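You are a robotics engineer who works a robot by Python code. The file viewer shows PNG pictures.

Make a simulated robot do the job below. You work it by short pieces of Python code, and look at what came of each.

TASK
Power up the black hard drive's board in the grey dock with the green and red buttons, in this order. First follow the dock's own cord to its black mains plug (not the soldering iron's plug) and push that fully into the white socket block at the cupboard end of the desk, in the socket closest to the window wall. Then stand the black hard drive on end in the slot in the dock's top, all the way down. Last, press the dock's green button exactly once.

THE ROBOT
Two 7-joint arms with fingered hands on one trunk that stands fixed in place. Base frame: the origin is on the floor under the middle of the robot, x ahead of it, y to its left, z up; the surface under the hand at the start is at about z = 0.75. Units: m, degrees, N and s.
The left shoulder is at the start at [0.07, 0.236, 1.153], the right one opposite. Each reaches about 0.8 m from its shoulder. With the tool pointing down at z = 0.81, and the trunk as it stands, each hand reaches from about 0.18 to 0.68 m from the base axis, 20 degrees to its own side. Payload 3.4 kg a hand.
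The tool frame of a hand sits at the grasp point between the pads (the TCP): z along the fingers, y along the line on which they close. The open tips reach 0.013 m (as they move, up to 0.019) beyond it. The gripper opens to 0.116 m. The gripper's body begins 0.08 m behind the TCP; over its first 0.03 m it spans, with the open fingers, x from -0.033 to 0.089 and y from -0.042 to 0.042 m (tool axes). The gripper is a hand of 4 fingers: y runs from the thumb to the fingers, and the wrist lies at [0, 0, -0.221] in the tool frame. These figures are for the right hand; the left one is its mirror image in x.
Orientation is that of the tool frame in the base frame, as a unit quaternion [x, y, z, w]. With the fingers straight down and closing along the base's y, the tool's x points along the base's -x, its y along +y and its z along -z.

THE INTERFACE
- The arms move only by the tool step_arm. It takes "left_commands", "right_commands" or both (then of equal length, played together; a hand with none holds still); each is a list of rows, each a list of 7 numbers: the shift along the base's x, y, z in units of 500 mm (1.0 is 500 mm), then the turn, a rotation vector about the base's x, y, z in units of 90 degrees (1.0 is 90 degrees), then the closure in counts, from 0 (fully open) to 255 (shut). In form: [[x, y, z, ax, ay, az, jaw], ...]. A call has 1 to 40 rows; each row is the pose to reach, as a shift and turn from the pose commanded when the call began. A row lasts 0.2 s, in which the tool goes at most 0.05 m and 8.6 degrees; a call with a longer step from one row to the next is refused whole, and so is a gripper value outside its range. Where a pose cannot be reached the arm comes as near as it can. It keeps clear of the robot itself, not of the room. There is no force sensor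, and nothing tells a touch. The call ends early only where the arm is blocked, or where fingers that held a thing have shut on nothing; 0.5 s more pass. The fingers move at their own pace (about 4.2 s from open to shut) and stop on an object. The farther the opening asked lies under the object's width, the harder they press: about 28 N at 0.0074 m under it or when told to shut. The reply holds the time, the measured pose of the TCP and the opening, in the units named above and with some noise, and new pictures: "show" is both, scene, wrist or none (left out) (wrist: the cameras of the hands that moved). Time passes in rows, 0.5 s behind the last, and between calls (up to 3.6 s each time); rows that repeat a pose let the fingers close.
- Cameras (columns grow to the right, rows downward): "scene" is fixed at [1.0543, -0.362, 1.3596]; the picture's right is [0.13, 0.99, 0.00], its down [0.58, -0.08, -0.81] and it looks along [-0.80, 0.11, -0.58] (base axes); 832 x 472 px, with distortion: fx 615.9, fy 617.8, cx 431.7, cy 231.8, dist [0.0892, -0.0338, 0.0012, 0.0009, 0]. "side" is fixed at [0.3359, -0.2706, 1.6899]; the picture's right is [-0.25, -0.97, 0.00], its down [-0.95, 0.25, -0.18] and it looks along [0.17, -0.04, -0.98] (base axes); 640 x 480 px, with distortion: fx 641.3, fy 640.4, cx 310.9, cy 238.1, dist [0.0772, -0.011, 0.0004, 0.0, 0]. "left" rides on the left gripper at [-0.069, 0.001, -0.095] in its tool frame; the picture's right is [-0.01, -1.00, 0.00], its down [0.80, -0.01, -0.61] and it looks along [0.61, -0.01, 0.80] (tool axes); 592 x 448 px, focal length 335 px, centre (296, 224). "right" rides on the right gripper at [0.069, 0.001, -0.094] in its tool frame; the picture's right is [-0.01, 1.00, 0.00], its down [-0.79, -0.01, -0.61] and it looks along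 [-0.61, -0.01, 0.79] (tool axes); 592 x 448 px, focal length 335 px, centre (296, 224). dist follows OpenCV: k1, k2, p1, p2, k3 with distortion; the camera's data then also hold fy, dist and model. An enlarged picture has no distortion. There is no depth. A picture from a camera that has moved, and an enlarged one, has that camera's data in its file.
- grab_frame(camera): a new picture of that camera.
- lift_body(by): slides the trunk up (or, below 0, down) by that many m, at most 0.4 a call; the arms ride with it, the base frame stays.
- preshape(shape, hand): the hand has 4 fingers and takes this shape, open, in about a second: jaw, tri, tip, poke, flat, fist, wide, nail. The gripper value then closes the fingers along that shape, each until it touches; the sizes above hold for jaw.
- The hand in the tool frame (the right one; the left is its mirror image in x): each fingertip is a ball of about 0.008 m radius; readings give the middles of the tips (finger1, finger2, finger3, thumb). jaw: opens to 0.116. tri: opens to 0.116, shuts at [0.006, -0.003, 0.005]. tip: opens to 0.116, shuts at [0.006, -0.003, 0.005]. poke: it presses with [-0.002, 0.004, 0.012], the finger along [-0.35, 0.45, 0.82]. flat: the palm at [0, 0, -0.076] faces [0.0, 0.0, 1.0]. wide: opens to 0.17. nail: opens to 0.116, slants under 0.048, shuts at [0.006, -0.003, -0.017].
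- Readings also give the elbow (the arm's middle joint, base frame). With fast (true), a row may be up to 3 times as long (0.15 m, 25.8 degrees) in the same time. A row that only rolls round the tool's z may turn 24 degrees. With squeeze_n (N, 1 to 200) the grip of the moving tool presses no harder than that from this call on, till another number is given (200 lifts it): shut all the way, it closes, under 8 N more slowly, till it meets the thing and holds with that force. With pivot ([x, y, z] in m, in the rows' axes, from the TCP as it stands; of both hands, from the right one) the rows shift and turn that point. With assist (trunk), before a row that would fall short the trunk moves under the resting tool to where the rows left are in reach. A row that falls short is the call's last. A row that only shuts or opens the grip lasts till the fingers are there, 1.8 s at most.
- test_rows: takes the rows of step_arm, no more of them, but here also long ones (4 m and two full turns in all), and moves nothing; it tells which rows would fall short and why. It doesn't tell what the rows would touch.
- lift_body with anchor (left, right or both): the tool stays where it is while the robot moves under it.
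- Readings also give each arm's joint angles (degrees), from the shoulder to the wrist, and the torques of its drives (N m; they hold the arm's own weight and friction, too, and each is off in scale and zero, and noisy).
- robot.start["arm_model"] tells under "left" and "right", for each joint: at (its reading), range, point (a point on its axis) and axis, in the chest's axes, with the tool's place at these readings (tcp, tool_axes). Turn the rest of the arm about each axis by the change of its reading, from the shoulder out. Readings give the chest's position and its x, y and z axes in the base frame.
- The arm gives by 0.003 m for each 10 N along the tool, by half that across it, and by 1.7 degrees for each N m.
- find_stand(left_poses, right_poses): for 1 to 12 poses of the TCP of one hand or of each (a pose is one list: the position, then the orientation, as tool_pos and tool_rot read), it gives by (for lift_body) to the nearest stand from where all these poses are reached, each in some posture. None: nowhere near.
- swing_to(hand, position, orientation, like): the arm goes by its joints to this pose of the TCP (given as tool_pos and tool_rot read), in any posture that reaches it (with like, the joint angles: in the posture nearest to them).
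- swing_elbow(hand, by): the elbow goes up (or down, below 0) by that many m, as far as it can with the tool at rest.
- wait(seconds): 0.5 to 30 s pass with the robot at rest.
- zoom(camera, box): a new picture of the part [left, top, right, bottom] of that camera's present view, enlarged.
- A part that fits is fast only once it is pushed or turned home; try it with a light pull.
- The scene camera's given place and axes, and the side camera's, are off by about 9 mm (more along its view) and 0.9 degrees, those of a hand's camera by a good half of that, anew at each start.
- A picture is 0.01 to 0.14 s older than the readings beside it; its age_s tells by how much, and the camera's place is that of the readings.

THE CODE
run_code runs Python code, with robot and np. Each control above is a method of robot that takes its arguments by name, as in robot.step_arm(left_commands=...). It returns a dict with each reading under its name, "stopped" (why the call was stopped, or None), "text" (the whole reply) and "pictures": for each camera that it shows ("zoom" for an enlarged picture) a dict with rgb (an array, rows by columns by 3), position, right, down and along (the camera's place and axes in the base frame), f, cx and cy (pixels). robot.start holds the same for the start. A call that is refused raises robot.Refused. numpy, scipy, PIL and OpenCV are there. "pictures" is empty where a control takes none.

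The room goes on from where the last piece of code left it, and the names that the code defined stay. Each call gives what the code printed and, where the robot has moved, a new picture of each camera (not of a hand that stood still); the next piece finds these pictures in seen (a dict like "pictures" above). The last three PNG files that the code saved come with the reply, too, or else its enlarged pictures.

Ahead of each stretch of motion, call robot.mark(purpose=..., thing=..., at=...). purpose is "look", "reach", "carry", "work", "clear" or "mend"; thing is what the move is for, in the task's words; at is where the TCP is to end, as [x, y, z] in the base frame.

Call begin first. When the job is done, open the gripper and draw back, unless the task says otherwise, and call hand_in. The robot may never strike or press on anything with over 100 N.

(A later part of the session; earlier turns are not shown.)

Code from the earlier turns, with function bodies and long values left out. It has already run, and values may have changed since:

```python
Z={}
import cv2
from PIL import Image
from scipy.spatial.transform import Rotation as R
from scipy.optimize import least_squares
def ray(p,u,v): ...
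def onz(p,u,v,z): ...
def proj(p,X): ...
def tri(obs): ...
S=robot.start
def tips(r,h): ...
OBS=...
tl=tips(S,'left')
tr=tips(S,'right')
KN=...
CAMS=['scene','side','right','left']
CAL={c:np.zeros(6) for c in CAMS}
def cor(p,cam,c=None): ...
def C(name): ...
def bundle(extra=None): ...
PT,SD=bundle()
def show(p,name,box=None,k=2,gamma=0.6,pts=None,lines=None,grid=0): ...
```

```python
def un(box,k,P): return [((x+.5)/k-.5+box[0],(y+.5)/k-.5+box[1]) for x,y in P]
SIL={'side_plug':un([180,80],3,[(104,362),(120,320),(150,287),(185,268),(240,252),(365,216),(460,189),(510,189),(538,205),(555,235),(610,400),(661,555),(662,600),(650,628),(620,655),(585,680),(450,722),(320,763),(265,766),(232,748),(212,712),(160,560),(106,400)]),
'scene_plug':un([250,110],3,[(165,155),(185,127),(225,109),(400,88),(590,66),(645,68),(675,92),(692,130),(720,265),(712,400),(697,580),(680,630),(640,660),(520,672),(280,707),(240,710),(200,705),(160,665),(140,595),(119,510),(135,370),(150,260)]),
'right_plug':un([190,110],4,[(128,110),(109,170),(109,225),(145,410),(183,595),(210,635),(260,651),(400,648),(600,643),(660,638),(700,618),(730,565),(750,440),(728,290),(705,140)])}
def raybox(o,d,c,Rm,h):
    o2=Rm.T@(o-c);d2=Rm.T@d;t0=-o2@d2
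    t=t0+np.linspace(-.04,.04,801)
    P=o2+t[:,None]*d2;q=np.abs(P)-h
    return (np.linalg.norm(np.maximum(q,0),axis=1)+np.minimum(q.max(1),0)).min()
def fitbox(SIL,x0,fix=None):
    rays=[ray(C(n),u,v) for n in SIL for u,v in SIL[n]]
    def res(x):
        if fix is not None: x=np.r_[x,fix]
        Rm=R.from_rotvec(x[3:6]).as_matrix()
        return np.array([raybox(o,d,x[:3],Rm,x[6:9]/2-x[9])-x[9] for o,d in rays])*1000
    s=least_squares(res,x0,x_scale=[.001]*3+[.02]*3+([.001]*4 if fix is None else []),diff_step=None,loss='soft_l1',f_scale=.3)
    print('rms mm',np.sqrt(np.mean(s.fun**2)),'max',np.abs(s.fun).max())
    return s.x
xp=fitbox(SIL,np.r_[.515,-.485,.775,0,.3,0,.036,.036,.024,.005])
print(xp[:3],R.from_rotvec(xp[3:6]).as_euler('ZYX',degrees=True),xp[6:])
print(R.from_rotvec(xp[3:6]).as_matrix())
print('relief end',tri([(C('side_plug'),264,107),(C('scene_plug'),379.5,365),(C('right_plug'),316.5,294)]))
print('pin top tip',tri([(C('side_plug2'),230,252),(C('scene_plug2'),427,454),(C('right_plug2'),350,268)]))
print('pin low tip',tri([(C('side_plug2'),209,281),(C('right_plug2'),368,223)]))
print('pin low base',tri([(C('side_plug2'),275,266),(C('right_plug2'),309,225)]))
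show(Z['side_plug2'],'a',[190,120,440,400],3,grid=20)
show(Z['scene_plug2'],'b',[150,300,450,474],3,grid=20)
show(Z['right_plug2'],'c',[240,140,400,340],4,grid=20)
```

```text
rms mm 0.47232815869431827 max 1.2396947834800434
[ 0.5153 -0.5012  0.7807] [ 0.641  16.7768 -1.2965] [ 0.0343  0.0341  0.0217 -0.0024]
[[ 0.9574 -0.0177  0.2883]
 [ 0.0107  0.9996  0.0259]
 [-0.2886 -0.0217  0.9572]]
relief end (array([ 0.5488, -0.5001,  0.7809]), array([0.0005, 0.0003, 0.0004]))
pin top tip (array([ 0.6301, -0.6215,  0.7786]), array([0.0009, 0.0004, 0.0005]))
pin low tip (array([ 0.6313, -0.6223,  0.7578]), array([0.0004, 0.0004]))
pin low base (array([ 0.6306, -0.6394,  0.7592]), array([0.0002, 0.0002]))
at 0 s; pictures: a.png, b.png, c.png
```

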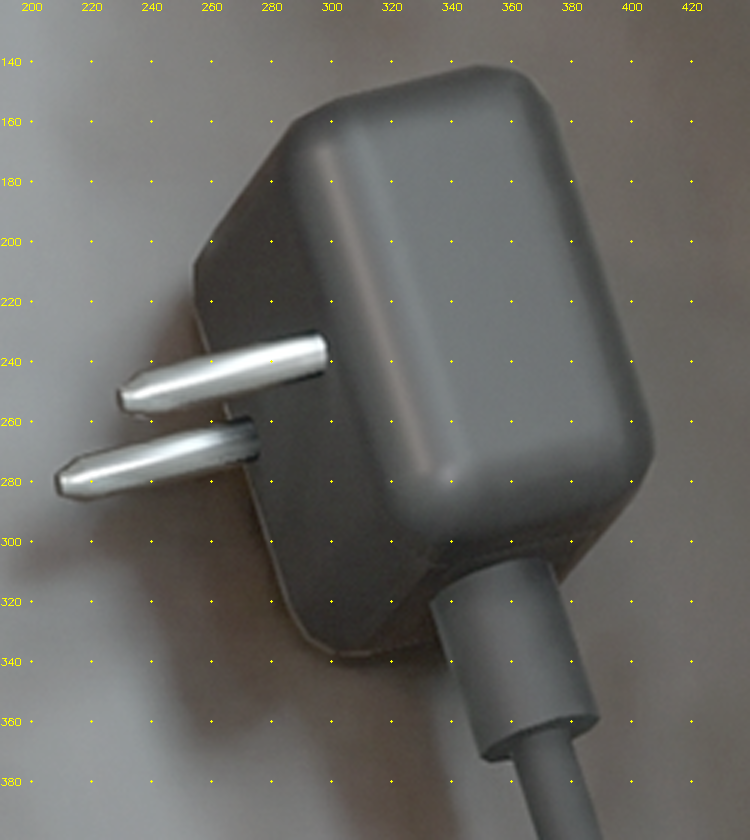

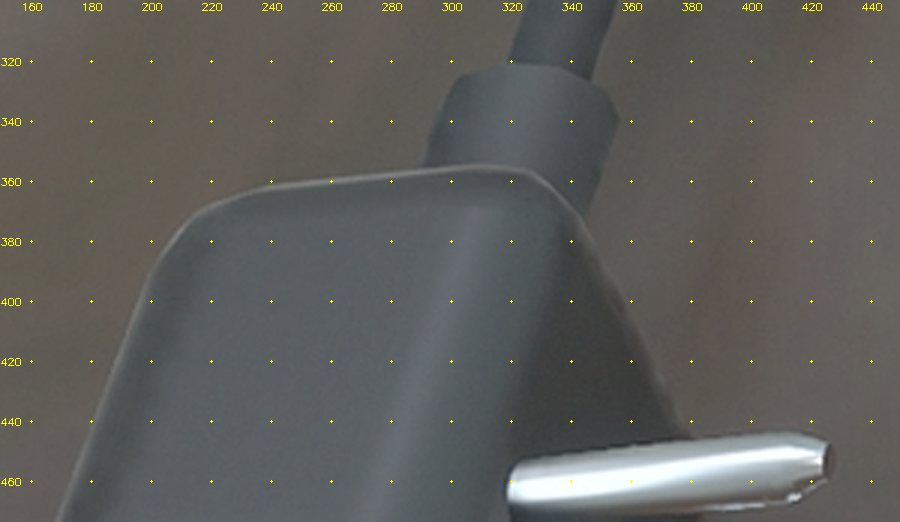

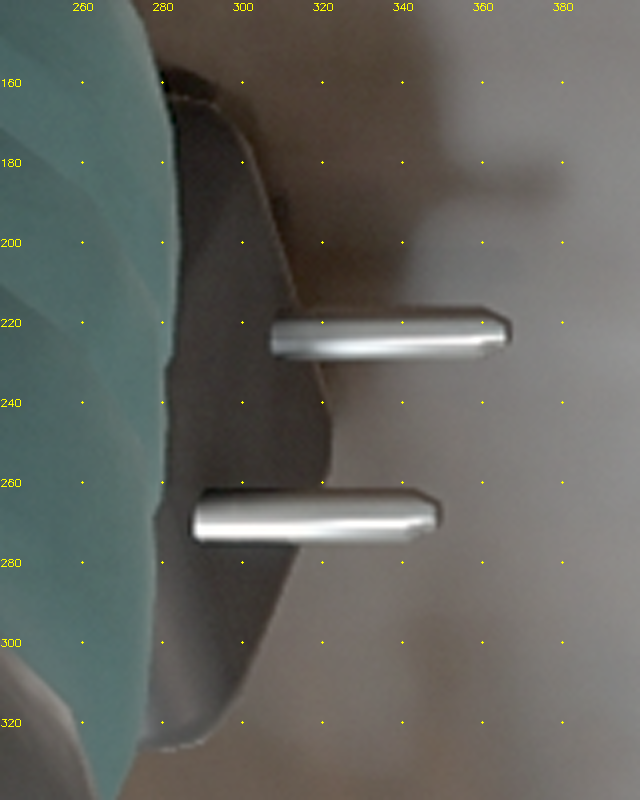

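```python
from scipy.spatial import ConvexHull
def plugpts(L,W,H,r,rb=0.0):
    P=[]
    for sx in(-1,1):
        for sy in(-1,1):
            for a in np.radians([0,22.5,45,67.5,90]):
                for e in np.radians([0,22.5,45,67.5,90]):
                    P.append([sx*(L/2-r+r*np.cos(a)*np.cos(e)),sy*(W/2-r+r*np.sin(a)*np.cos(e)),H/2-r+r*np.sin(e)])
                for e in np.radians([0,45,90]):
                    rr=r-rb+rb*np.cos(e)
                    P.append([sx*(L/2-r+rr*np.cos(a)),sy*(W/2-r+rr*np.sin(a)),-H/2+rb-rb*np.sin(e)])
    return np.array(P)
def silres(p,P,uv):
    q=proj(p,P);h=ConvexHull(q);E=h.equations
    return (np.array(uv)@E[:,:2].T+E[:,2]).max(1)
def outline(p,P):
    q=proj(p,P);h=ConvexHull(q);return q[np.r_[h.vertices,h.vertices[0]]]
def fitplug(SIL,x0,fix=None):
    cs={n:C(n) for n in SIL}
    def res(x):
        if fix is not None: x=np.r_[x,fix]
        P=R.from_rotvec(x[3:6]).apply(plugpts(*x[6:]))+x[:3]
        return np.concatenate([silres(cs[n],P,SIL[n]) for n in SIL])
    s=least_squares(res,x0,x_scale=[.001]*3+[.02]*3+([.001]*(len(x0)-6)),loss='soft_l1',f_scale=1)
    print('rms px',np.sqrt(np.mean(s.fun**2)),'max',np.abs(s.fun).max())
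    return s.x
xp=fitplug(SIL,np.r_[.515,-.501,.781,0,0,0,.036,.036,.024,.005,.001])
print(xp[:3],R.from_rotvec(xp[3:6]).as_euler('ZYX',degrees=True),xp[6:])
P=R.from_rotvec(xp[3:6]).apply(plugpts(*xp[6:]))+xp[:3]
show(Z['side_plug'],'a',[180,80,440,360],2,lines=[outline(C('side_plug'),P)])
show(Z['scene_plug'],'b',[250,110,530,400],2,lines=[outline(C('scene_plug'),P)])
show(Z['right_plug'],'c',[190,110,410,330],2,lines=[outline(C('right_plug'),P)])
SIL2={'side_plug2':un([190,120],3,[(192,265),(240,195),(293,120),(335,99),(410,81),(480,65),(525,75),(552,110),(605,275),(654,440),(645,480),(600,537),(562,582),(420,647),(360,657),(320,650),(290,615),(255,505),(196,315)]),
'scene_plug2':un([150,300],3,[(60,510),(105,390),(150,272),(195,212),(260,187),(370,174),(480,163),(535,175),(580,215),(640,335),(688,432)]),
'right_plug2':un([240,140],4,[(205,97),(240,130),(265,200),(293,300),(318,380),(331,425),(328,475),(295,555),(250,665),(205,738),(165,749)])}
xp2=fitplug(SIL2,np.r_[.630,-.651,.769,R.from_matrix(np.array([[-1,0,0],[0,0,-1],[0,-1,0]]).T).as_rotvec()*0.999],fix=xp[6:])
R2=R.from_rotvec(xp2[3:6]);print(xp2[:3]);print(R2.as_matrix())
for q in ([ 0.6301, -0.6215,  0.7786],[ 0.6313, -0.6223,  0.7578],[ 0.6306, -0.6394,  0.7592]): print(R2.inv().apply(q-xp2[:3]))
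```

```text
rms px 0.581357937379773 max 1.2395159270723184
[ 0.515  -0.5012  0.7809] [2.0771 0.3743 0.0711] [0.0395 0.0356 0.0218 0.0053 0.0041]
rms px 1.731980258075742 max 6.32177649134232
[ 0.63   -0.6505  0.7699]
[[-0.9998 -0.0021 -0.0174]
 [ 0.0173  0.054  -0.9984]
 [ 0.003  -0.9985 -0.0539]]
[ 0.0004 -0.0071 -0.0294]
[-0.0009  0.0136 -0.0275]
[-0.0005  0.0113 -0.0105]
at 0 s; pictures: a.png, b.png, c.png
```

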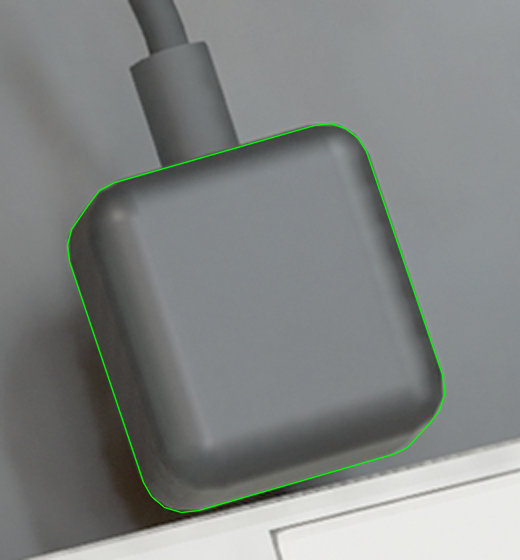

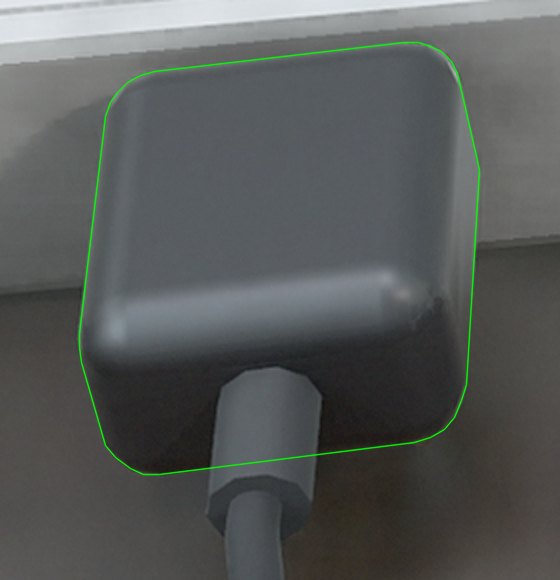

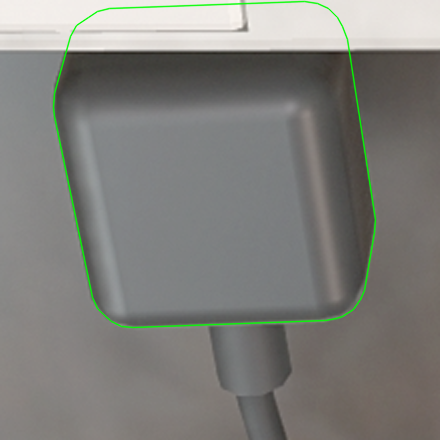

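```python
def onplane(p,u,v,n,P0):
    o,d=ray(p,u,v);n=np.array(n,float);return o+d*((np.array(P0)-o)@n)/(d@n)
print('slot floor',onplane(C('scene_dock'),290,174,[1,0,0],PT['sl_mm']),onplane(C('right_dock'),205,288,[1,0,0],PT['sl_pp']))
SH={'scene_hd':[(139,147),(350,104),(565,62),(636,182),(706,304),(702,332),(480,380),(250,430),(190,297),(136,175)],
'side_hd':[(83,179),(270,110),(461,41),(511,167),(559,292),(556,303),(370,374),(181,445),(130,315)]}
def boxpts(L,W,H): return np.array([[sx*L/2,sy*W/2,sz*H/2] for sx in(-1,1) for sy in(-1,1) for sz in(-1,1)])
def res(x):
    P=R.from_euler('z',x[3]).apply(boxpts(*x[4:]))+x[:3]
    return np.concatenate([silres(C(n),P,SH[n]) for n in SH])
s=least_squares(res,[.553,-.146,.756,np.radians(-83),.1,.07,.0095],x_scale=.001);xh=s.x
print(xh[:3],np.degrees(xh[3]),xh[4:],np.abs(s.fun).max())
P=R.from_euler('z',xh[3]).apply(boxpts(*xh[4:]))+xh[:3]
show(Z['scene_hd'],'a',[100,40,740,450],2,pts=proj(C('scene_hd'),P))
def Rt(x,z):
    z=np.array(z,float);z/=np.linalg.norm(z);x=np.array(x,float);x=x-z*(x@z);x/=np.linalg.norm(x)
    return R.from_matrix(np.stack([x,np.cross(z,x),z],1))
R0=Rt([-1,0,0],[0,0,-1])
Rz=lambda a:R.from_euler('z',a,degrees=True)
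pose=lambda p,r:[float(v) for v in list(p)+list(r.as_quat())]
poses={'plug':pose([.521,-.5,.788],Rz(2)*R0),'sock':pose([.4456,-.529,.81],Rz(90)*R0),'hd':pose([.55,-.121,.766],Rz(-83)*R0),
'slot':pose([.591,-.379,.838],Rt([0,0,1],[0,-1,0])),'slotup':pose([.591,-.379,.89],Rt([0,0,1],[0,-1,0])),'slot_other':pose([.591,-.395,.838],Rt([0,0,1],[0,1,0]))}
for k,v in poses.items():
    print(k,robot.find_stand(right_poses=[v])['text'])
print(robot.find_stand(right_poses=[poses[k] for k in('plug','sock','hd','slot','slotup')])['text'])
```

```text
slot floor [ 0.555  -0.388   0.7592] [ 0.6268 -0.3872  0.7591]
[ 0.553  -0.1454  0.7563] -82.89490228556245 [0.0991 0.07   0.0074] 1.6480914420597514
plug by: -0.1
sock by: -0.1
hd by: -0.1
slot by: -0.3
slotup by: -0.2
slot_other by: None
by: -0.2
at 0 s; pictures: scene, side, a.png
```

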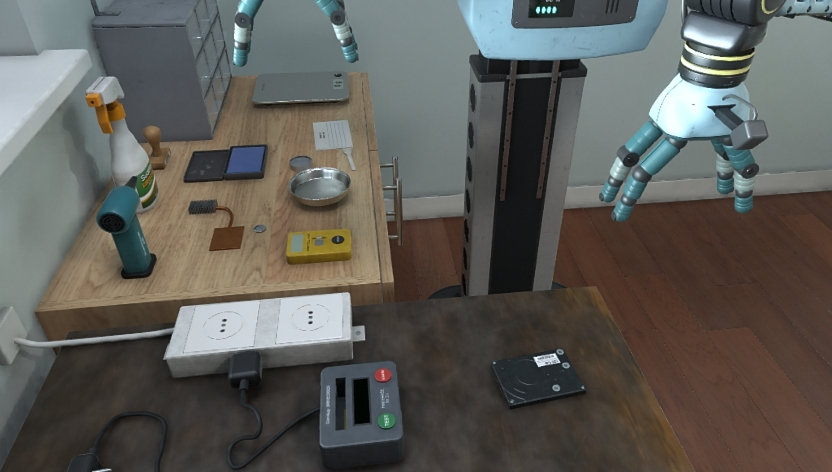

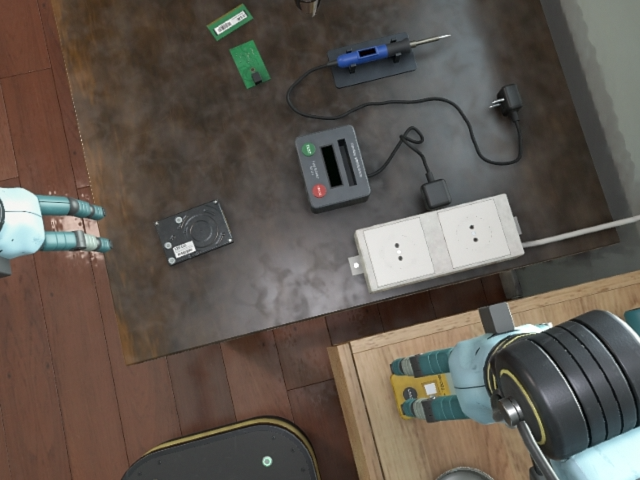

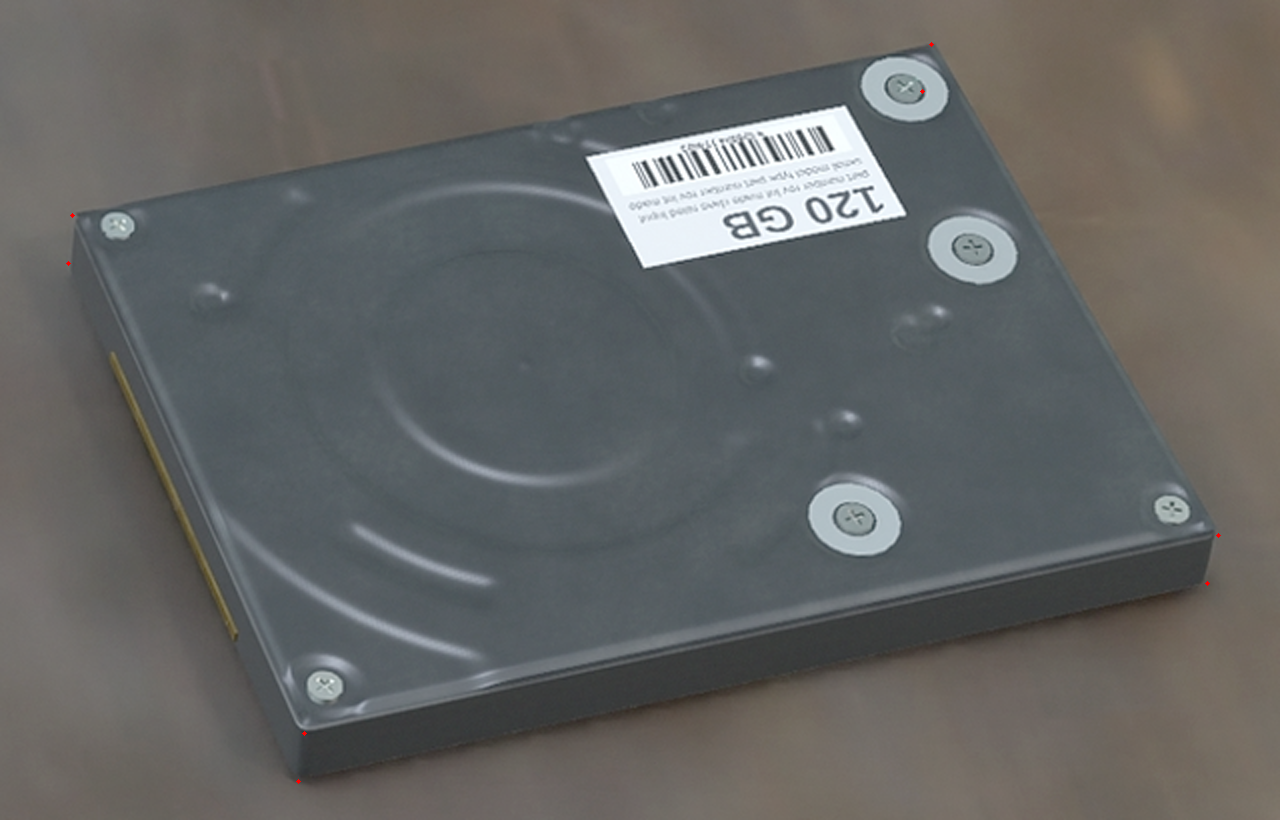

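```python
AM=S['arm_model']
def fk(h,q,chest=np.array([0.0018,-0.0025,1.1534]),axes=np.array(S['chest axes'])):
    m=AM[h];T=np.eye(4);pts=[]
    for i in range(7):
        p=np.array(m['point'][i]);a=np.array(m['axis'][i]);a=a/np.linalg.norm(a)
        pts.append(T[:3,:3]@p+T[:3,3])
        Rm=cv2.Rodrigues(a*np.radians(q[i]-m['at'][i]))[0]
        G=np.eye(4);G[:3,:3]=Rm;G[:3,3]=p-Rm@p;T=T@G
    A=axes.T
    return chest+A@(T[:3,:3]@np.array(m['tcp'])+T[:3,3]),A@T[:3,:3]@np.array(m['tool_axes']).T,chest+np.array(pts)@A.T
print(fk('right',S['right_joint angles']))
def ik(h,p,Rr,q0,cz,w=1e-4):
    m=AM[h];lo,hi=np.array(m['range']).T;ch=np.array([0.0018,-0.0025,cz]);Rm=Rr.as_matrix()
    def res(q):
        t,M,_=fk(h,q,ch)
        return np.r_[(t-p)*10,cv2.Rodrigues(M@Rm.T)[0].ravel()*2,(q-q0)*w]
    s=least_squares(res,np.clip(q0,lo+1.1,hi-1.1),bounds=(lo+1,hi-1),x_scale=30,max_nfev=60)
    t,M,pts=fk(h,s.x,ch)
    return s.x,np.linalg.norm(t-p),np.degrees(np.linalg.norm(s.fun[3:6])/2),pts
for cz in (1.153,1.05,1.0,0.95):
    print('chest',cz);q=np.array(S['right_joint angles'])
    for k in ('plug','sock','hd','slotup','slot'):
        v=poses[k];q0=q.copy()
        if k=='hd': q0[6]=-150
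        if k=='slotup': q0[6]=0
        q,e,ea,pts=ik('right',np.array(v[:3]),R.from_quat(v[3:]),q0,cz)
        print(' ',k,q.round(0),round(e,4),round(ea,1),'elbow',pts[3].round(3),'d',np.linalg.norm(pts[5]-pts[1]).round(3))
print('meter button',tri([(C('scene_0'),338,240),(C('right_0'),319,13),(C('side_0'),409,394)]))
print('cupboard corner',tri([(C('scene_0'),394,282),(C('side_0'),328,347)]))
print('desk corner',tri([(C('scene_0'),597,286),(C('side_0'),127,364),(C('left_0'),296,190)]))
```

```text
(array([ 0.286, -0.412,  1.094]), array([[-1.    , -0.0002,  0.001 ],
       [-0.0002,  1.    ,  0.0004],
       [-0.001 ,  0.0004, -1.    ]]), array([[ 0.0693, -0.17  ,  1.1535],
       [ 0.0693, -0.2369,  1.1535],
       [ 0.0353, -0.2949,  1.2006],
       [-0.0178, -0.4386,  1.319 ],
       [ 0.0826, -0.4447,  1.3304],
       [ 0.2858, -0.412 ,  1.3155],
       [ 0.2859, -0.412 ,  1.2605]]))
chest 1.153
  plug [  57.   55.  -60.   53. -106.   80.   83.] 0.0 0.0 elbow [ 0.227 -0.446  1.068] d 0.542
  sock [ 50.  75. -62.  76. -97.  77.  -1.] 0.0 0.0 elbow [ 0.151 -0.495  1.102] d 0.492
  hd [  64.   20.  -77.   63. -114.   82. -145.] 0.0 0.0 elbow [ 0.311 -0.303  1.04 ] d 0.521
  slotup [  66.   -3. -123.   11. -147.  101.   30.] 0.0044 1.4 elbow [ 0.313 -0.2    1.03 ] d 0.58
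  slot [  62.   -3. -124.   11. -146.   97.   34.] 0.0157 5.0 elbow [ 0.303 -0.201  1.012] d 0.58
chest 1.05
  plug [  65.   60.  -56.   62. -106.   94.   86.] 0.0 0.0 elbow [ 0.219 -0.461  0.997] d 0.524
  sock [ 60.  79. -57.  81. -96.  92.   0.] 0.0 0.0 elbow [ 0.142 -0.501  1.025] d 0.477
  hd [  72.   24.  -74.   73. -108.   93. -141.] 0.0 0.0 elbow [ 0.321 -0.322  0.978] d 0.498
  slotup [  90.   10. -134.   47. -132.  114.   34.] 0.0 0.0 elbow [ 0.342 -0.264  1.031] d 0.551
  slot [  81.    5. -135.   34. -132.  109.   34.] 0.0 0.0 elbow [ 0.336 -0.239  0.985] d 0.569
chest 1.0
  plug [-52. 133.  17.  63. -45.  69.  78.] 0.0 0.0 elbow [ 0.238 -0.43   1.099] d 0.523
  sock [-29. 113.  15.  81. -67.  78.  -3.] 0.0 0.0 elbow [ 0.148 -0.486  1.084] d 0.477
  hd [ -65.  146.   56.   93.  -70.   61. -137.] 0.0328 9.3 elbow [ 0.294 -0.37   1.087] d 0.438
  slotup [ -65.  146.   46.   93. -134.  113.   37.] 0.0537 16.1 elbow [ 0.294 -0.373  1.083] d 0.438
  slot [ -65.  146.   41.   96. -131.  107.   43.] 0.0647 20.0 elbow [ 0.293 -0.374  1.081] d 0.43
chest 0.95
  plug [-45. 137.  11.  61. -39.  74.  76.] 0.0 0.0 elbow [ 0.234 -0.419  1.073] d 0.526
  sock [-22. 119.   8.  79. -60.  81.  -6.] 0.0 0.0 elbow [ 0.148 -0.473  1.067] d 0.483
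  hd [ -65.  146.   63.   90.  -70.   71. -138.] 0.0261 7.9 elbow [ 0.293 -0.369  1.04 ] d 0.449
  slotup [ -65.  146.   51.   89. -138.  114.   30.] 0.0389 15.2 elbow [ 0.294 -0.372  1.035] d 0.452
  slot [ -65.  146.   46.   93. -134.  113.   37.] 0.0541 16.2 elbow [ 0.294 -0.373  1.033] d 0.438
meter button (array([ 0.2516, -0.3886,  0.77  ]), array([0.0007, 0.0006, 0.001 ]))
cupboard corner (array([ 0.3414, -0.3017,  0.7493]), array([0.0061, 0.0061]))
desk corner (array([ 0.3901, -0.0097,  0.7523]), array([0.0018, 0.0026, 0.0014]))
at 0 s; pictures: none, as the robot has not moved
```

```python
seeds={'plug':[75,60,-56,62,-106,100,86],'sock':[70,79,-57,81,-96,100,0],'hd':[80,24,-74,73,-108,100,-141],'slotup':[80,0,-150,55,-110,105,10],'slot':[75,0,-150,50,-110,105,10]}
for cz in (1.03,1.0,0.97,0.94):
    print('chest',cz)
    for k in seeds:
        v=poses[k]
        for d3 in (-35,0,35):
            q0=np.array(seeds[k],float);q0[2]+=d3;q0[4]-=d3
            q,e,ea,pts=ik('right',np.array(v[:3]),R.from_quat(v[3:]),q0,cz)
            print(' ',k,q.round(0),round(e,4),round(ea,1),'elbow',pts[3].round(3),'d',np.linalg.norm(pts[5]-pts[1]).round(3))
```

```text
chest 1.03
  plug [ 86.  63. -87.  63. -91.  88.  87.] 0.0 0.0 elbow [ 0.218 -0.468  1.02 ] d 0.523
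  plug [  68.   60.  -58.   63. -106.   96.   86.] 0.0 0.0 elbow [ 0.219 -0.463  0.985] d 0.523
  plug [  54.   52.  -28.   63. -125.  105.   82.] 0.0 0.0 elbow [ 0.229 -0.444  0.944] d 0.523
  sock [ 79.  80. -77.  81. -92.  92.   0.] 0.0 0.0 elbow [ 0.142 -0.502  1.023] d 0.476
  sock [ 62.  79. -57.  81. -96.  95.   0.] 0.0 0.0 elbow [ 0.143 -0.501  1.009] d 0.476
  sock [  49.   77.  -40.   81. -100.   98.   -0.] 0.0 0.0 elbow [ 0.145 -0.499  0.993] d 0.476
  hd [  88.   25.  -94.   74.  -91.   84. -139.] 0.0 0.0 elbow [ 0.328 -0.328  1.017] d 0.496
  hd [  75.   24.  -75.   74. -105.   95. -140.] 0.0 0.0 elbow [ 0.323 -0.324  0.971] d 0.496
  hd [  59.   16.  -48.   74. -130.  108. -147.] 0.0 0.0 elbow [ 0.31  -0.292  0.909] d 0.496
  slotup [  97.    7. -146.   51. -118.  111.   36.] 0.0 0.0 elbow [ 0.344 -0.253  1.04 ] d 0.546
  slotup [  97.    7. -146.   51. -118.  111.   36.] 0.0 0.0 elbow [ 0.344 -0.253  1.04 ] d 0.546
  slotup [  95.   10. -137.   51. -127.  114.   34.] 0.0 0.0 elbow [ 0.343 -0.265  1.031] d 0.546
  slot [  87.    4. -146.   40. -119.  108.   37.] 0.0 0.0 elbow [ 0.342 -0.239  0.994] d 0.562
  slot [  87.    4. -146.   40. -120.  108.   37.] 0.0 0.0 elbow [ 0.342 -0.239  0.994] d 0.562
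  slot [  84.    7. -133.   40. -133.  112.   34.] 0.0 0.0 elbow [ 0.34  -0.252  0.983] d 0.562
chest 1.0
  plug [ 88.  63. -86.  63. -92.  92.  87.] 0.0 0.0 elbow [ 0.218 -0.468  0.998] d 0.523
  plug [  72.   61.  -58.   63. -105.  100.   86.] 0.0 0.0 elbow [ 0.222 -0.463  0.965] d 0.523
  plug [  57.   52.  -28.   63. -125.  109.   82.] 0.0 0.0 elbow [ 0.233 -0.445  0.925] d 0.523
  sock [ 81.  80. -74.  81. -93.  97.   0.] 0.0 0.0 elbow [ 0.144 -0.502  0.996] d 0.477
  sock [ 68.  79. -58.  81. -96.  99.   0.] 0.0 0.0 elbow [ 0.146 -0.501  0.985] d 0.477
  sock [  53.   76.  -39.   81. -101.  103.   -0.] 0.0 0.0 elbow [ 0.149 -0.498  0.968] d 0.477
  hd [  90.   26.  -93.   74.  -89.   88. -138.] 0.0 0.0 elbow [ 0.328 -0.33   1.   ] d 0.495
  hd [  77.   24.  -72.   74. -105.   98. -140.] 0.0 0.0 elbow [ 0.325 -0.324  0.951] d 0.495
  hd [  64.   17.  -50.   74. -125.  110. -145.] 0.0 0.0 elbow [ 0.317 -0.296  0.897] d 0.495
  slotup [ 102.    8. -146.   55. -118.  112.   35.] 0.0 0.0 elbow [ 0.341 -0.258  1.033] d 0.539
  slotup [ 102.    8. -146.   55. -118.  112.   35.] 0.0 0.0 elbow [ 0.341 -0.258  1.033] d 0.539
  slotup [ 100.   10. -141.   55. -123.  114.   34.] 0.0 0.0 elbow [ 0.341 -0.267  1.027] d 0.539
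  slot [  93.    6. -146.   47. -119.  110.   37.] 0.0 0.0 elbow [ 0.344 -0.248  0.992] d 0.552
  slot [  93.    6. -146.   47. -119.  110.   37.] 0.0 0.0 elbow [ 0.344 -0.248  0.992] d 0.552
  slot [  90.   10. -133.   47. -132.  114.   34.] 0.0 0.0 elbow [ 0.342 -0.263  0.979] d 0.552
chest 0.97
  plug [ 92.  63. -86.  62. -92.  96.  87.] 0.0 0.0 elbow [ 0.22  -0.467  0.978] d 0.524
  plug [  78.   61.  -62.   62. -104.  102.   86.] 0.0 0.0 elbow [ 0.224 -0.463  0.951] d 0.524
  plug [  62.   52.  -30.   62. -125.  112.   82.] 0.0 0.0 elbow [ 0.239 -0.445  0.909] d 0.524
  sock [ 88.  79. -76.  80. -93. 101.   0.] 0.0 0.0 elbow [ 0.148 -0.501  0.974] d 0.48
  sock [ 80.  79. -67.  80. -94. 103.  -0.] 0.0 0.0 elbow [ 0.149 -0.5    0.967] d 0.48
  sock [  55.   74.  -34.   80. -104.  109.   -1.] 0.0 0.0 elbow [ 0.158 -0.495  0.937] d 0.48
  hd [  91.   26.  -89.   74.  -89.   92. -138.] 0.0 0.0 elbow [ 0.328 -0.33   0.977] d 0.495
  hd [  80.   24.  -71.   74. -103.  102. -139.] 0.0 0.0 elbow [ 0.328 -0.323  0.933] d 0.495
  hd [  67.   17.  -50.   74. -122.  113. -144.] 0.0 0.0 elbow [ 0.324 -0.297  0.884] d 0.495
  slotup [ 106.    9. -146.   57. -117.  113.   33.] 0.0 0.0 elbow [ 0.338 -0.262  1.024] d 0.534
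  slotup [ 106.    9. -146.   57. -117.  113.   33.] 0.0 0.0 elbow [ 0.338 -0.262  1.024] d 0.534
  slotup [ 106.    9. -146.   57. -117.  113.   33.] 0.0 0.0 elbow [ 0.338 -0.262  1.024] d 0.534
  slot [  98.    7. -146.   52. -118.  111.   36.] 0.0 0.0 elbow [ 0.343 -0.255  0.987] d 0.544
  slot [  98.    7. -146.   52. -118.  111.   36.] 0.0 0.0 elbow [ 0.343 -0.255  0.987] d 0.544
  slot [  96.   10. -139.   52. -126.  114.   34.] 0.0 0.0 elbow [ 0.343 -0.266  0.978] d 0.544
chest 0.94
  plug [ 97.  62. -86.  61. -92. 100.  87.] 0.0 0.0 elbow [ 0.222 -0.465  0.959] d 0.527
  plug [  81.   60.  -60.   61. -105.  107.   86.] 0.0 0.0 elbow [ 0.23  -0.46   0.929] d 0.527
  plug [  69.   54.  -36.   61. -121.  114.   82.] 0.0 0.0 elbow [ 0.242 -0.447  0.9  ] d 0.527
  sock [ 90.  78. -74.  78. -93. 106.  -0.] 0.0 0.0 elbow [ 0.154 -0.499  0.949] d 0.485
  sock [ 79.  77. -60.  78. -97. 109.  -1.] 0.0 0.0 elbow [ 0.157 -0.498  0.938] d 0.485
  sock [  62.   73.  -36.   78. -105.  114.   -2.] 0.0 0.0 elbow [ 0.166 -0.493  0.915] d 0.485
  hd [  99.   25.  -95.   74.  -82.   91. -139.] 0.0 0.0 elbow [ 0.326 -0.328  0.977] d 0.497
  hd [  82.   23.  -69.   74. -102.  105. -139.] 0.0 0.0 elbow [ 0.33  -0.32   0.916] d 0.497
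  hd [  72.   18.  -52.   74. -117.  114. -143.] 0.0 0.0 elbow [ 0.329 -0.299  0.876] d 0.497
  slotup [ 110.    9. -146.   59. -117.  113.   31.] 0.0 0.0 elbow [ 0.333 -0.265  1.012] d 0.53
  slotup [ 110.    9. -146.   59. -117.  113.   31.] 0.0 0.0 elbow [ 0.333 -0.265  1.012] d 0.53
  slotup [ 110.    9. -146.   59. -118.  113.   30.] 0.0 0.0 elbow [ 0.333 -0.266  1.012] d 0.53
  slot [ 103.    8. -146.   56. -118.  112.   34.] 0.0 0.0 elbow [ 0.341 -0.26   0.979] d 0.537
  slot [ 103.    8. -146.   56. -118.  112.   34.] 0.0 0.0 elbow [ 0.341 -0.26   0.979] d 0.537
  slot [ 103.    8. -145.   56. -118.  112.   34.] 0.0 0.0 elbow [ 0.341 -0.261  0.978] d 0.537
at 0 s; pictures: none, as the robot has not moved
```

```python
from scipy.spatial.transform import Slerp
CMD={h:[np.array(S[h+'_tool_pos']),R.from_quat(S[h+'_tool_rot']),0.0] for h in('left','right')}
LAST=[S]
def rows_of(h,path,base=None):
    p0,r0,_=base or CMD[h]
    return [[float(v) for v in list((np.array(p)-p0)/0.5)+list(np.degrees((r*r0.inv()).as_rotvec())/90)+[j]] for p,r,j in path]
def sm(t): return t*t*(3-2*t)
def line(h,p=None,r=None,j=None,n=None,start=None,ease=True,vmax=0.035,wmax=7.5):
    p0,r0,j0=start or CMD[h]
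    p=p0 if p is None else np.array(p,float);r=r0 if r is None else r;j=j0 if j is None else j
    rv=(r*r0.inv()).as_rotvec();k=1.5 if ease else 1
    if n is None: n=int(max(2,np.ceil(k*np.linalg.norm(p-p0)/vmax),np.ceil(k*np.degrees(np.linalg.norm(rv))/wmax)))
    out=[]
    for i in range(1,n+1):
        t=sm(i/n) if ease else i/n
        out.append([p0+(p-p0)*t,R.from_rotvec(rv*t)*r0,j0+(j-j0)*i/n])
    return out
def report(r,h='right'):
    p=np.array(r[h+'_tool_pos']);q=R.from_quat(r[h+'_tool_rot'])
    print('t',r['time_s'],'stopped',r['stopped']);print(h,'pos',p,'err mm',((p-CMD[h][0])*1000).round(1),'rot err',np.degrees((q*CMD[h][1].inv()).as_rotvec()).round(2),'w',r[h+'_gripper_width'])
    print(' q',r[h+'_joint angles'],'tau',r[h+'_joint torques'],'chest',r['chest position']);print(' tips',r[h+'_fingertips'])
def go(right=None,left=None,**kw):
    a={}
    if right: a['right_commands']=rows_of('right',right)
    if left: a['left_commands']=rows_of('left',left)
    r=robot.step_arm(**a,**kw);LAST.append(r)
    for h,pa in(('right',right),('left',left)):
        if pa: CMD[h]=[np.array(pa[-1][0]),pa[-1][1],pa[-1][2]];report(r,h)
    if r['stopped']: print(r['text'])
    return r
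q0=np.array(S['right_joint angles']);ch=np.array([0.0018,-0.0025,1.0534])
pA=np.array([.505,-.495,.875])
qA,e,ea,pts=ik('right',pA,Rz(2)*R0,np.array([80,66,-66,66,-98,100,86.]),1.0534)
print(qA,e,pts[3])
for t in np.linspace(0,1,9):
    p,M,pts=fk('right',q0+(qA-q0)*t,ch);print(p.round(3),M[:,2].round(2),'elbow',pts[3].round(3))
```

```text
[ 80.0069  65.6408 -66.9815  69.018  -98.9577 101.4228  89.6385] 2.6612501774099885e-08 [ 0.206  -0.4752  1.0408]
[ 0.286 -0.412  0.994] [ 0.  0. -1.] elbow [-0.018 -0.439  1.219]
[ 0.309 -0.445  0.991] [ 0.08  0.05 -1.  ] elbow [-0.012 -0.466  1.183]
[ 0.332 -0.474  0.979] [ 0.13  0.1  -0.99] elbow [ 0.003 -0.487  1.148]
[ 0.357 -0.496  0.959] [ 0.15  0.13 -0.98] elbow [ 0.026 -0.502  1.114]
[ 0.383 -0.51   0.936] [ 0.15  0.15 -0.98] elbow [ 0.055 -0.51   1.086]
[ 0.413 -0.515  0.912] [ 0.12  0.15 -0.98] elbow [ 0.09  -0.511  1.063]
[ 0.443 -0.513  0.892] [ 0.09  0.13 -0.99] elbow [ 0.128 -0.506  1.048]
[ 0.475 -0.506  0.879] [ 0.04  0.08 -1.  ] elbow [ 0.168 -0.493  1.04 ]
[ 0.505 -0.495  0.875] [ 0.  0. -1.] elbow [ 0.206 -0.475  1.041]
at 0 s; pictures: none, as the robot has not moved
```

```python
robot.mark(purpose='reach',thing="the dock's black mains plug",at=[.521,-.499,.788])
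r=robot.preshape(shape='tri',hand='right');report(r)
r=robot.lift_body(by=-0.1)
for h in CMD: CMD[h][0]=CMD[h][0]+[0,0,-.1]
report(r);report(r,'left');LAST.append(r)
```

```text
t 0.9 stopped None
right pos [ 0.2895 -0.4128  1.0921] err mm [0.4 0.1 0.2] rot err [0. 0. 0.] w 0.1157
 q [35.7, 135.0, -23.9, 123.9, -49.7, 85.9, 99.1] tau [2.05, 6.48, 3.92, -3.45, -0.01, -0.01, 0.04] chest [0.0018, -0.0025, 1.1534]
 tips [[0.0192, 0.0662, 0.005], [-0.0189, 0.0671, 0.0045], [-0.0191, -0.0662, 0.0053], [0.0191, -0.0655, 0.0054]]
t 2.6 stopped None
right pos [ 0.2899 -0.4128  0.9933] err mm [0.8 0.1 1.4] rot err [0. 0. 0.] w 0.1157
 q [35.7, 135.1, -23.7, 123.8, -49.6, 86.0, 99.1] tau [1.76, 5.7, 3.92, -3.49, -0.09, -0.05, 0.08] chest [0.0016, -0.0022, 1.0533]
 tips [[0.0192, 0.0662, 0.005], [-0.0189, 0.0671, 0.0045], [-0.0191, -0.0662, 0.0053], [0.0191, -0.0655, 0.0054]]
t 2.6 stopped None
left pos [ 0.5268 -0.0129  0.8985] err mm [-0.1 -1.1  1.5] rot err [0. 0. 0.] w 0.116
 q [91.9, 4.5, -79.3, 63.3, -93.2, 100.5, -31.4] tau [13.34, -0.53, 6.34, 0.66, -0.08, -0.24, -0.14] chest [0.0016, -0.0022, 1.0533]
 tips [[-0.0191, 0.0658, 0.0053], [0.019, 0.0657, 0.0045], [0.0189, -0.0666, 0.0047], [-0.0192, -0.0659, 0.0047]]
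at 3 s; pictures: scene, right, left, side
```

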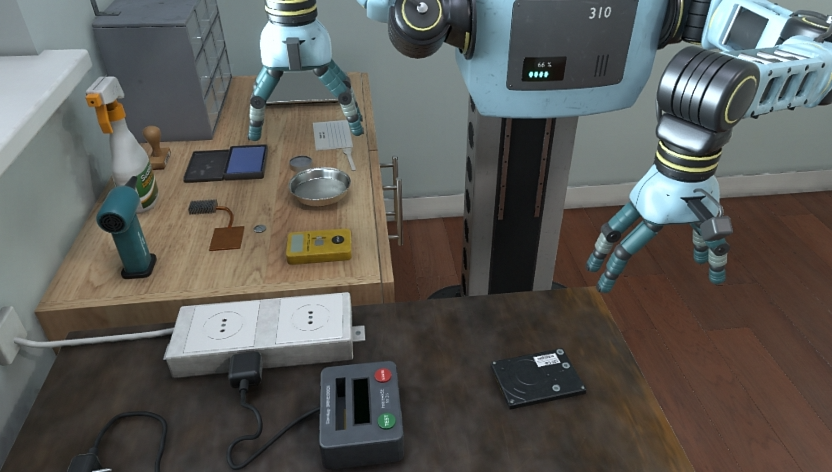

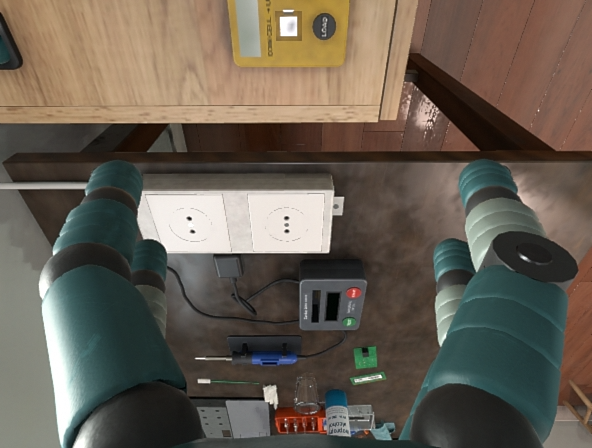

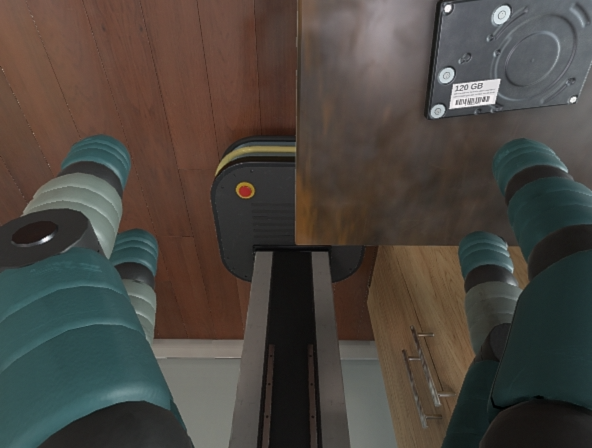

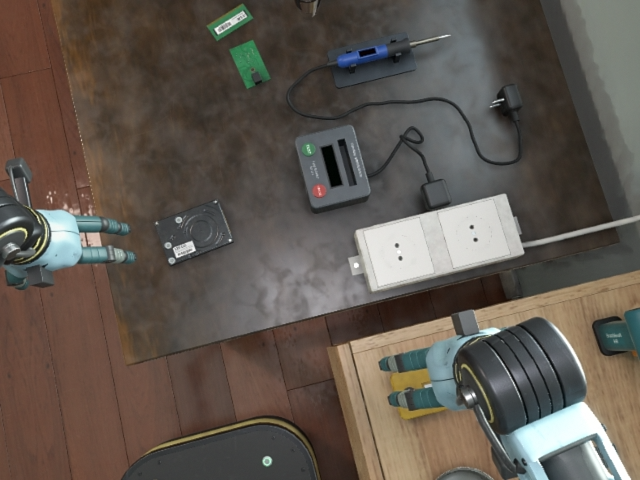

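```python
RD={}
def zm(name,box):
    r=robot.zoom(camera=name.split('_')[0],box=[int(round(b)) for b in box]);Z[name]=r['pictures']['zoom'];RD[name]=r;return r
def zat(name,X,k=6,full=None):
    cam=name.split('_')[0]
    p=full or (Z[cam+'_0'] if cam in('scene','side') else seen[cam])
    u,v=proj(cor(p,cam),X)[0];H,W=p['rgb'].shape[:2];w=W/k/2;h=H/k/2
    u=np.clip(u,w,W-w);v=np.clip(v,h,H-h)
    return zm(name,[u-w,v-h,u+w,v+h])
r=zm('right_b1',[160,165,360,316]);print(r.keys())
zat('right_b2',[.59,-.367,.793]);
zat('left_b',[.553,-.146,.76],k=3.2);
```

```text
dict_keys(['stopped', 'text', '2.96 times; it has an f, cx and cy of its own', 'pictures'])
at 3 s; pictures: 034_zoom.png, 035_zoom.png, 036_zoom.png
```

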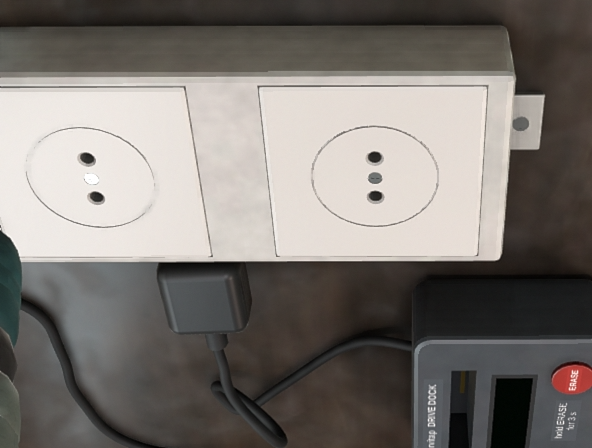

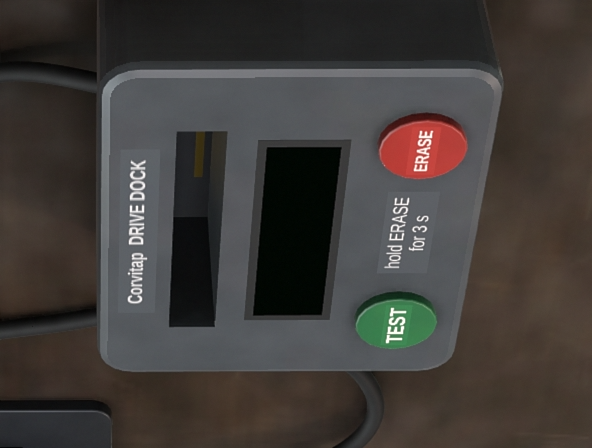

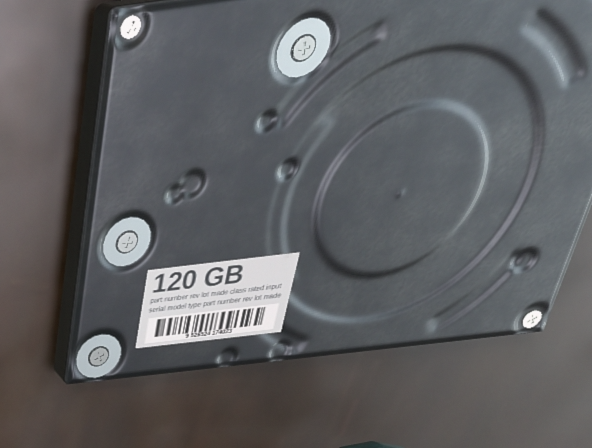

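```python
zm('side_rh1',[370,290,530,410]);zm('scene_rh1',[170,0,434,150]);zm('scene_lh1',[510,130,810,300]);
```

```text
at 3 s; pictures: 037_zoom.png, 038_zoom.png, 039_zoom.png
```

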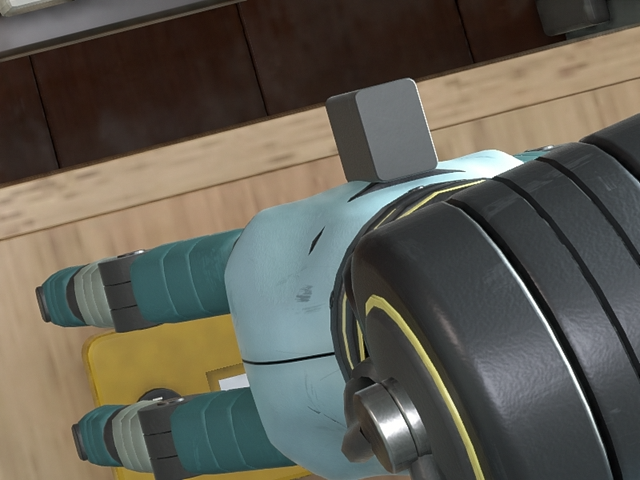

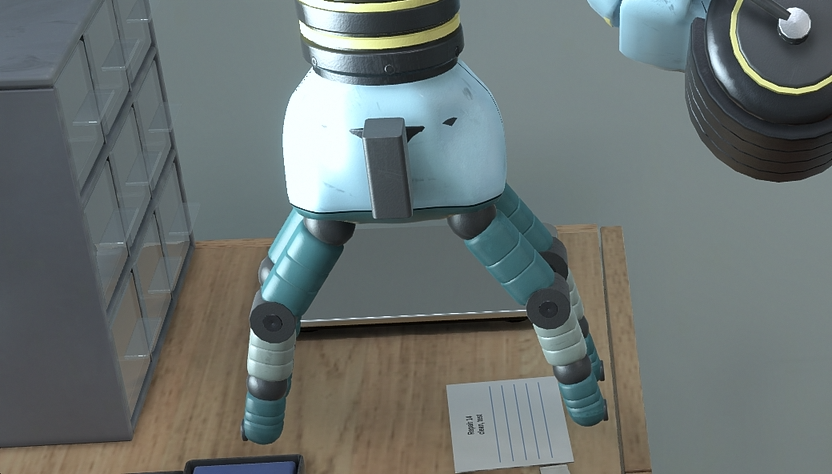

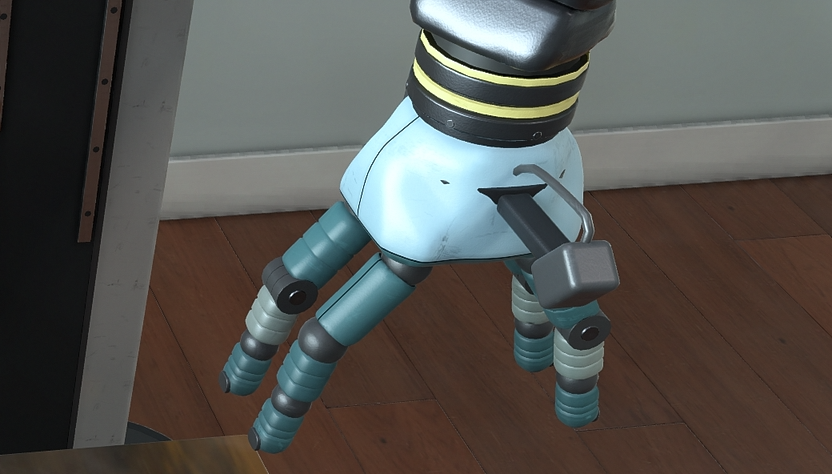

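```python
def add(n,d):
    for k,(u,v) in d.items(): OBS.setdefault(k,[]).append((n,u,v))
add('right_b1',{'holeA':(86.5,159),'holeB':(96,198),'screw':(91.5,178.5),'pl_pp':(213,257),'pl_mp':(184,86),'h2A':(374.5,158.5),'h2B':(375.5,197.5),'tab':(520.5,123.5)})
add('right_b2',{'sl_pp':(214,326.5),'sl_pm':(169,326.5),'sl_mm':(176,131),'sl_mp':(227.5,131),'di_pp':(323,315),'di_pm':(253.5,315),'di_mm':(266.5,146.5),'di_mp':(342,146.5),'green':(397,322.5),'red':(424.5,150)})
add('left_b',{'s1':(131,26),'s2':(303,48),'s3':(127,242),'s4':(98,356),'s6':(532,318.5),'sc':(400,193)})
PT,SD=bundle()
for k in ('holeA','holeB','sl_pp','sl_mm','green','s3','s6'): print(k,PT[k],SD[k])
for a,b in (((412,79),(364,138)),((357,90),(406,138)),((327,98),(411,217))):
    X,e=tri([(C('side_rh1'),*a),(C('scene_rh1'),*b)]);print('stub',R0.inv().apply(X-CMD['right'][0]),e)
r=robot.swing_to(hand='right',position=[float(v) for v in pA],orientation=[float(v) for v in (Rz(2)*R0).as_quat()],like=[float(v) for v in qA])
CMD['right']=[pA.copy(),Rz(2)*R0,0.0];LAST.append(r);report(r)
```

```text
cost 46.29958126767819 264 max 3.2850165764226253
scene [ 0.0164 -0.0004  0.0012] [-0.089  -0.1404 -0.3097]
side [-0.003  -0.0015  0.0012] [ 0.2429  0.0142 -0.5608]
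right [ 0.0067 -0.0031 -0.01  ] [-0.8475 -0.8339 -0.8741]
left [-0.0008 -0.0005 -0.0017] [-0.2627 -0.4405 -0.3372]
holeA [ 0.4392 -0.5345  0.794 ] [0.0016 0.001  0.0012]
holeB [ 0.4581 -0.5346  0.794 ] [0.0016 0.001  0.0012]
sl_pp [ 0.6288 -0.3814  0.7953] [0.0012 0.0009 0.0011]
sl_mm [ 0.557  -0.3927  0.7953] [0.0012 0.0008 0.0011]
green [ 0.6247 -0.3375  0.7969] [0.0011 0.0008 0.0011]
s3 [ 0.5426 -0.106   0.7619] [0.0009 0.0007 0.0011]
s6 [ 0.5284 -0.195   0.7621] [0.0009 0.0006 0.0011]
stub [-0.0539 -0.0054 -0.1253] [0.0006 0.0006]
stub [-0.0545  0.0082 -0.1252] [0.0006 0.0006]
stub [-0.0547  0.0075 -0.0956] [0.0004 0.0004]
t 5.7 stopped None
right pos [ 0.5045 -0.495   0.8758] err mm [-0.5  0.   0.8] rot err [-0.    0.11  0.06] w 0.1157
 q [79.3, 66.3, -65.5, 70.3, -99.2, 102.3, 90.0] tau [10.03, 1.53, 5.06, 0.79, -0.08, -0.02, 0.01] chest [0.004, -0.0011, 1.0518]
 tips [[0.0192, 0.0662, 0.005], [-0.0189, 0.0671, 0.0045], [-0.0191, -0.0662, 0.0053], [0.0191, -0.0655, 0.0054]]
at 6 s; pictures: scene, right, side
```

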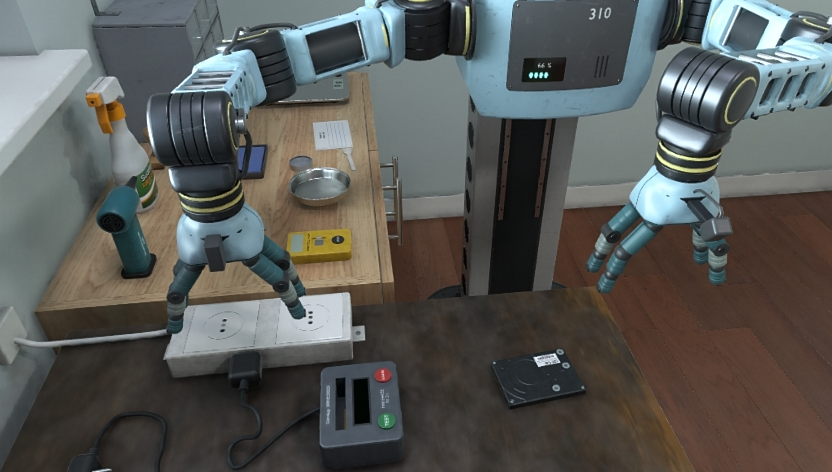

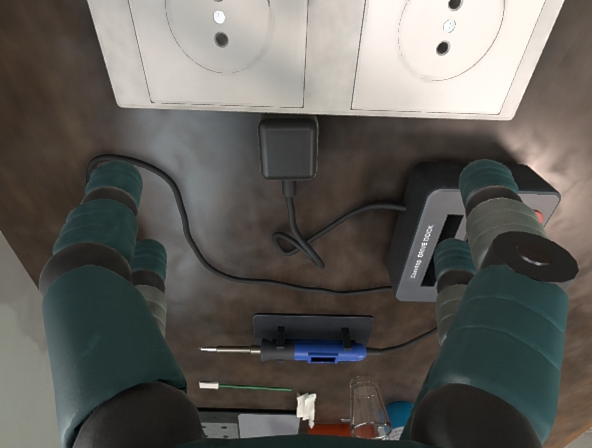

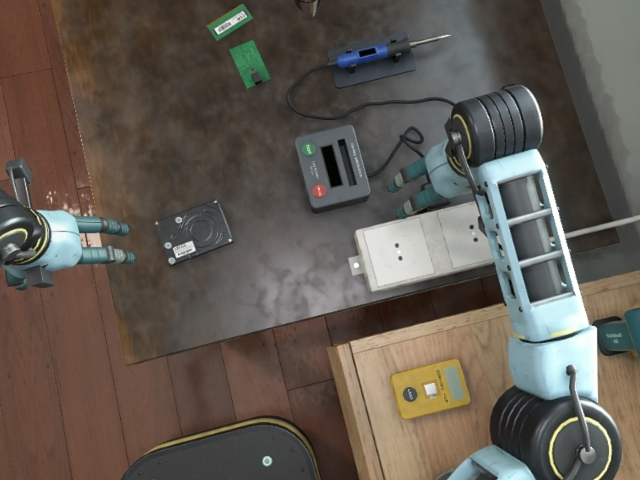

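```python
Z['right_c0']=seen['right'];RC=LAST[-1]
zm('right_c1',[140,0,338,150]);zm('right_c2',[225,105,357,205]);zm('right_c3',[345,0,543,150]);
for n in('right_c0','right_c1','right_c2','right_c3'):print(Z[n]['position'],Z[n]['along'],Z[n]['right'])
```

```text
[ 0.4354 -0.4983  0.9695] [ 0.6036  0.0159 -0.797 ] [-0.027   0.9996 -0.0006]
[ 0.4354 -0.4983  0.9695] [ 0.6036  0.0159 -0.797 ] [-0.027   0.9996 -0.0006]
[ 0.4354 -0.4983  0.9695] [ 0.6036  0.0159 -0.797 ] [-0.027   0.9996 -0.0006]
[ 0.4354 -0.4983  0.9695] [ 0.6036  0.0159 -0.797 ] [-0.027   0.9996 -0.0006]
at 6 s; pictures: 042_zoom.png, 043_zoom.png, 044_zoom.png
```

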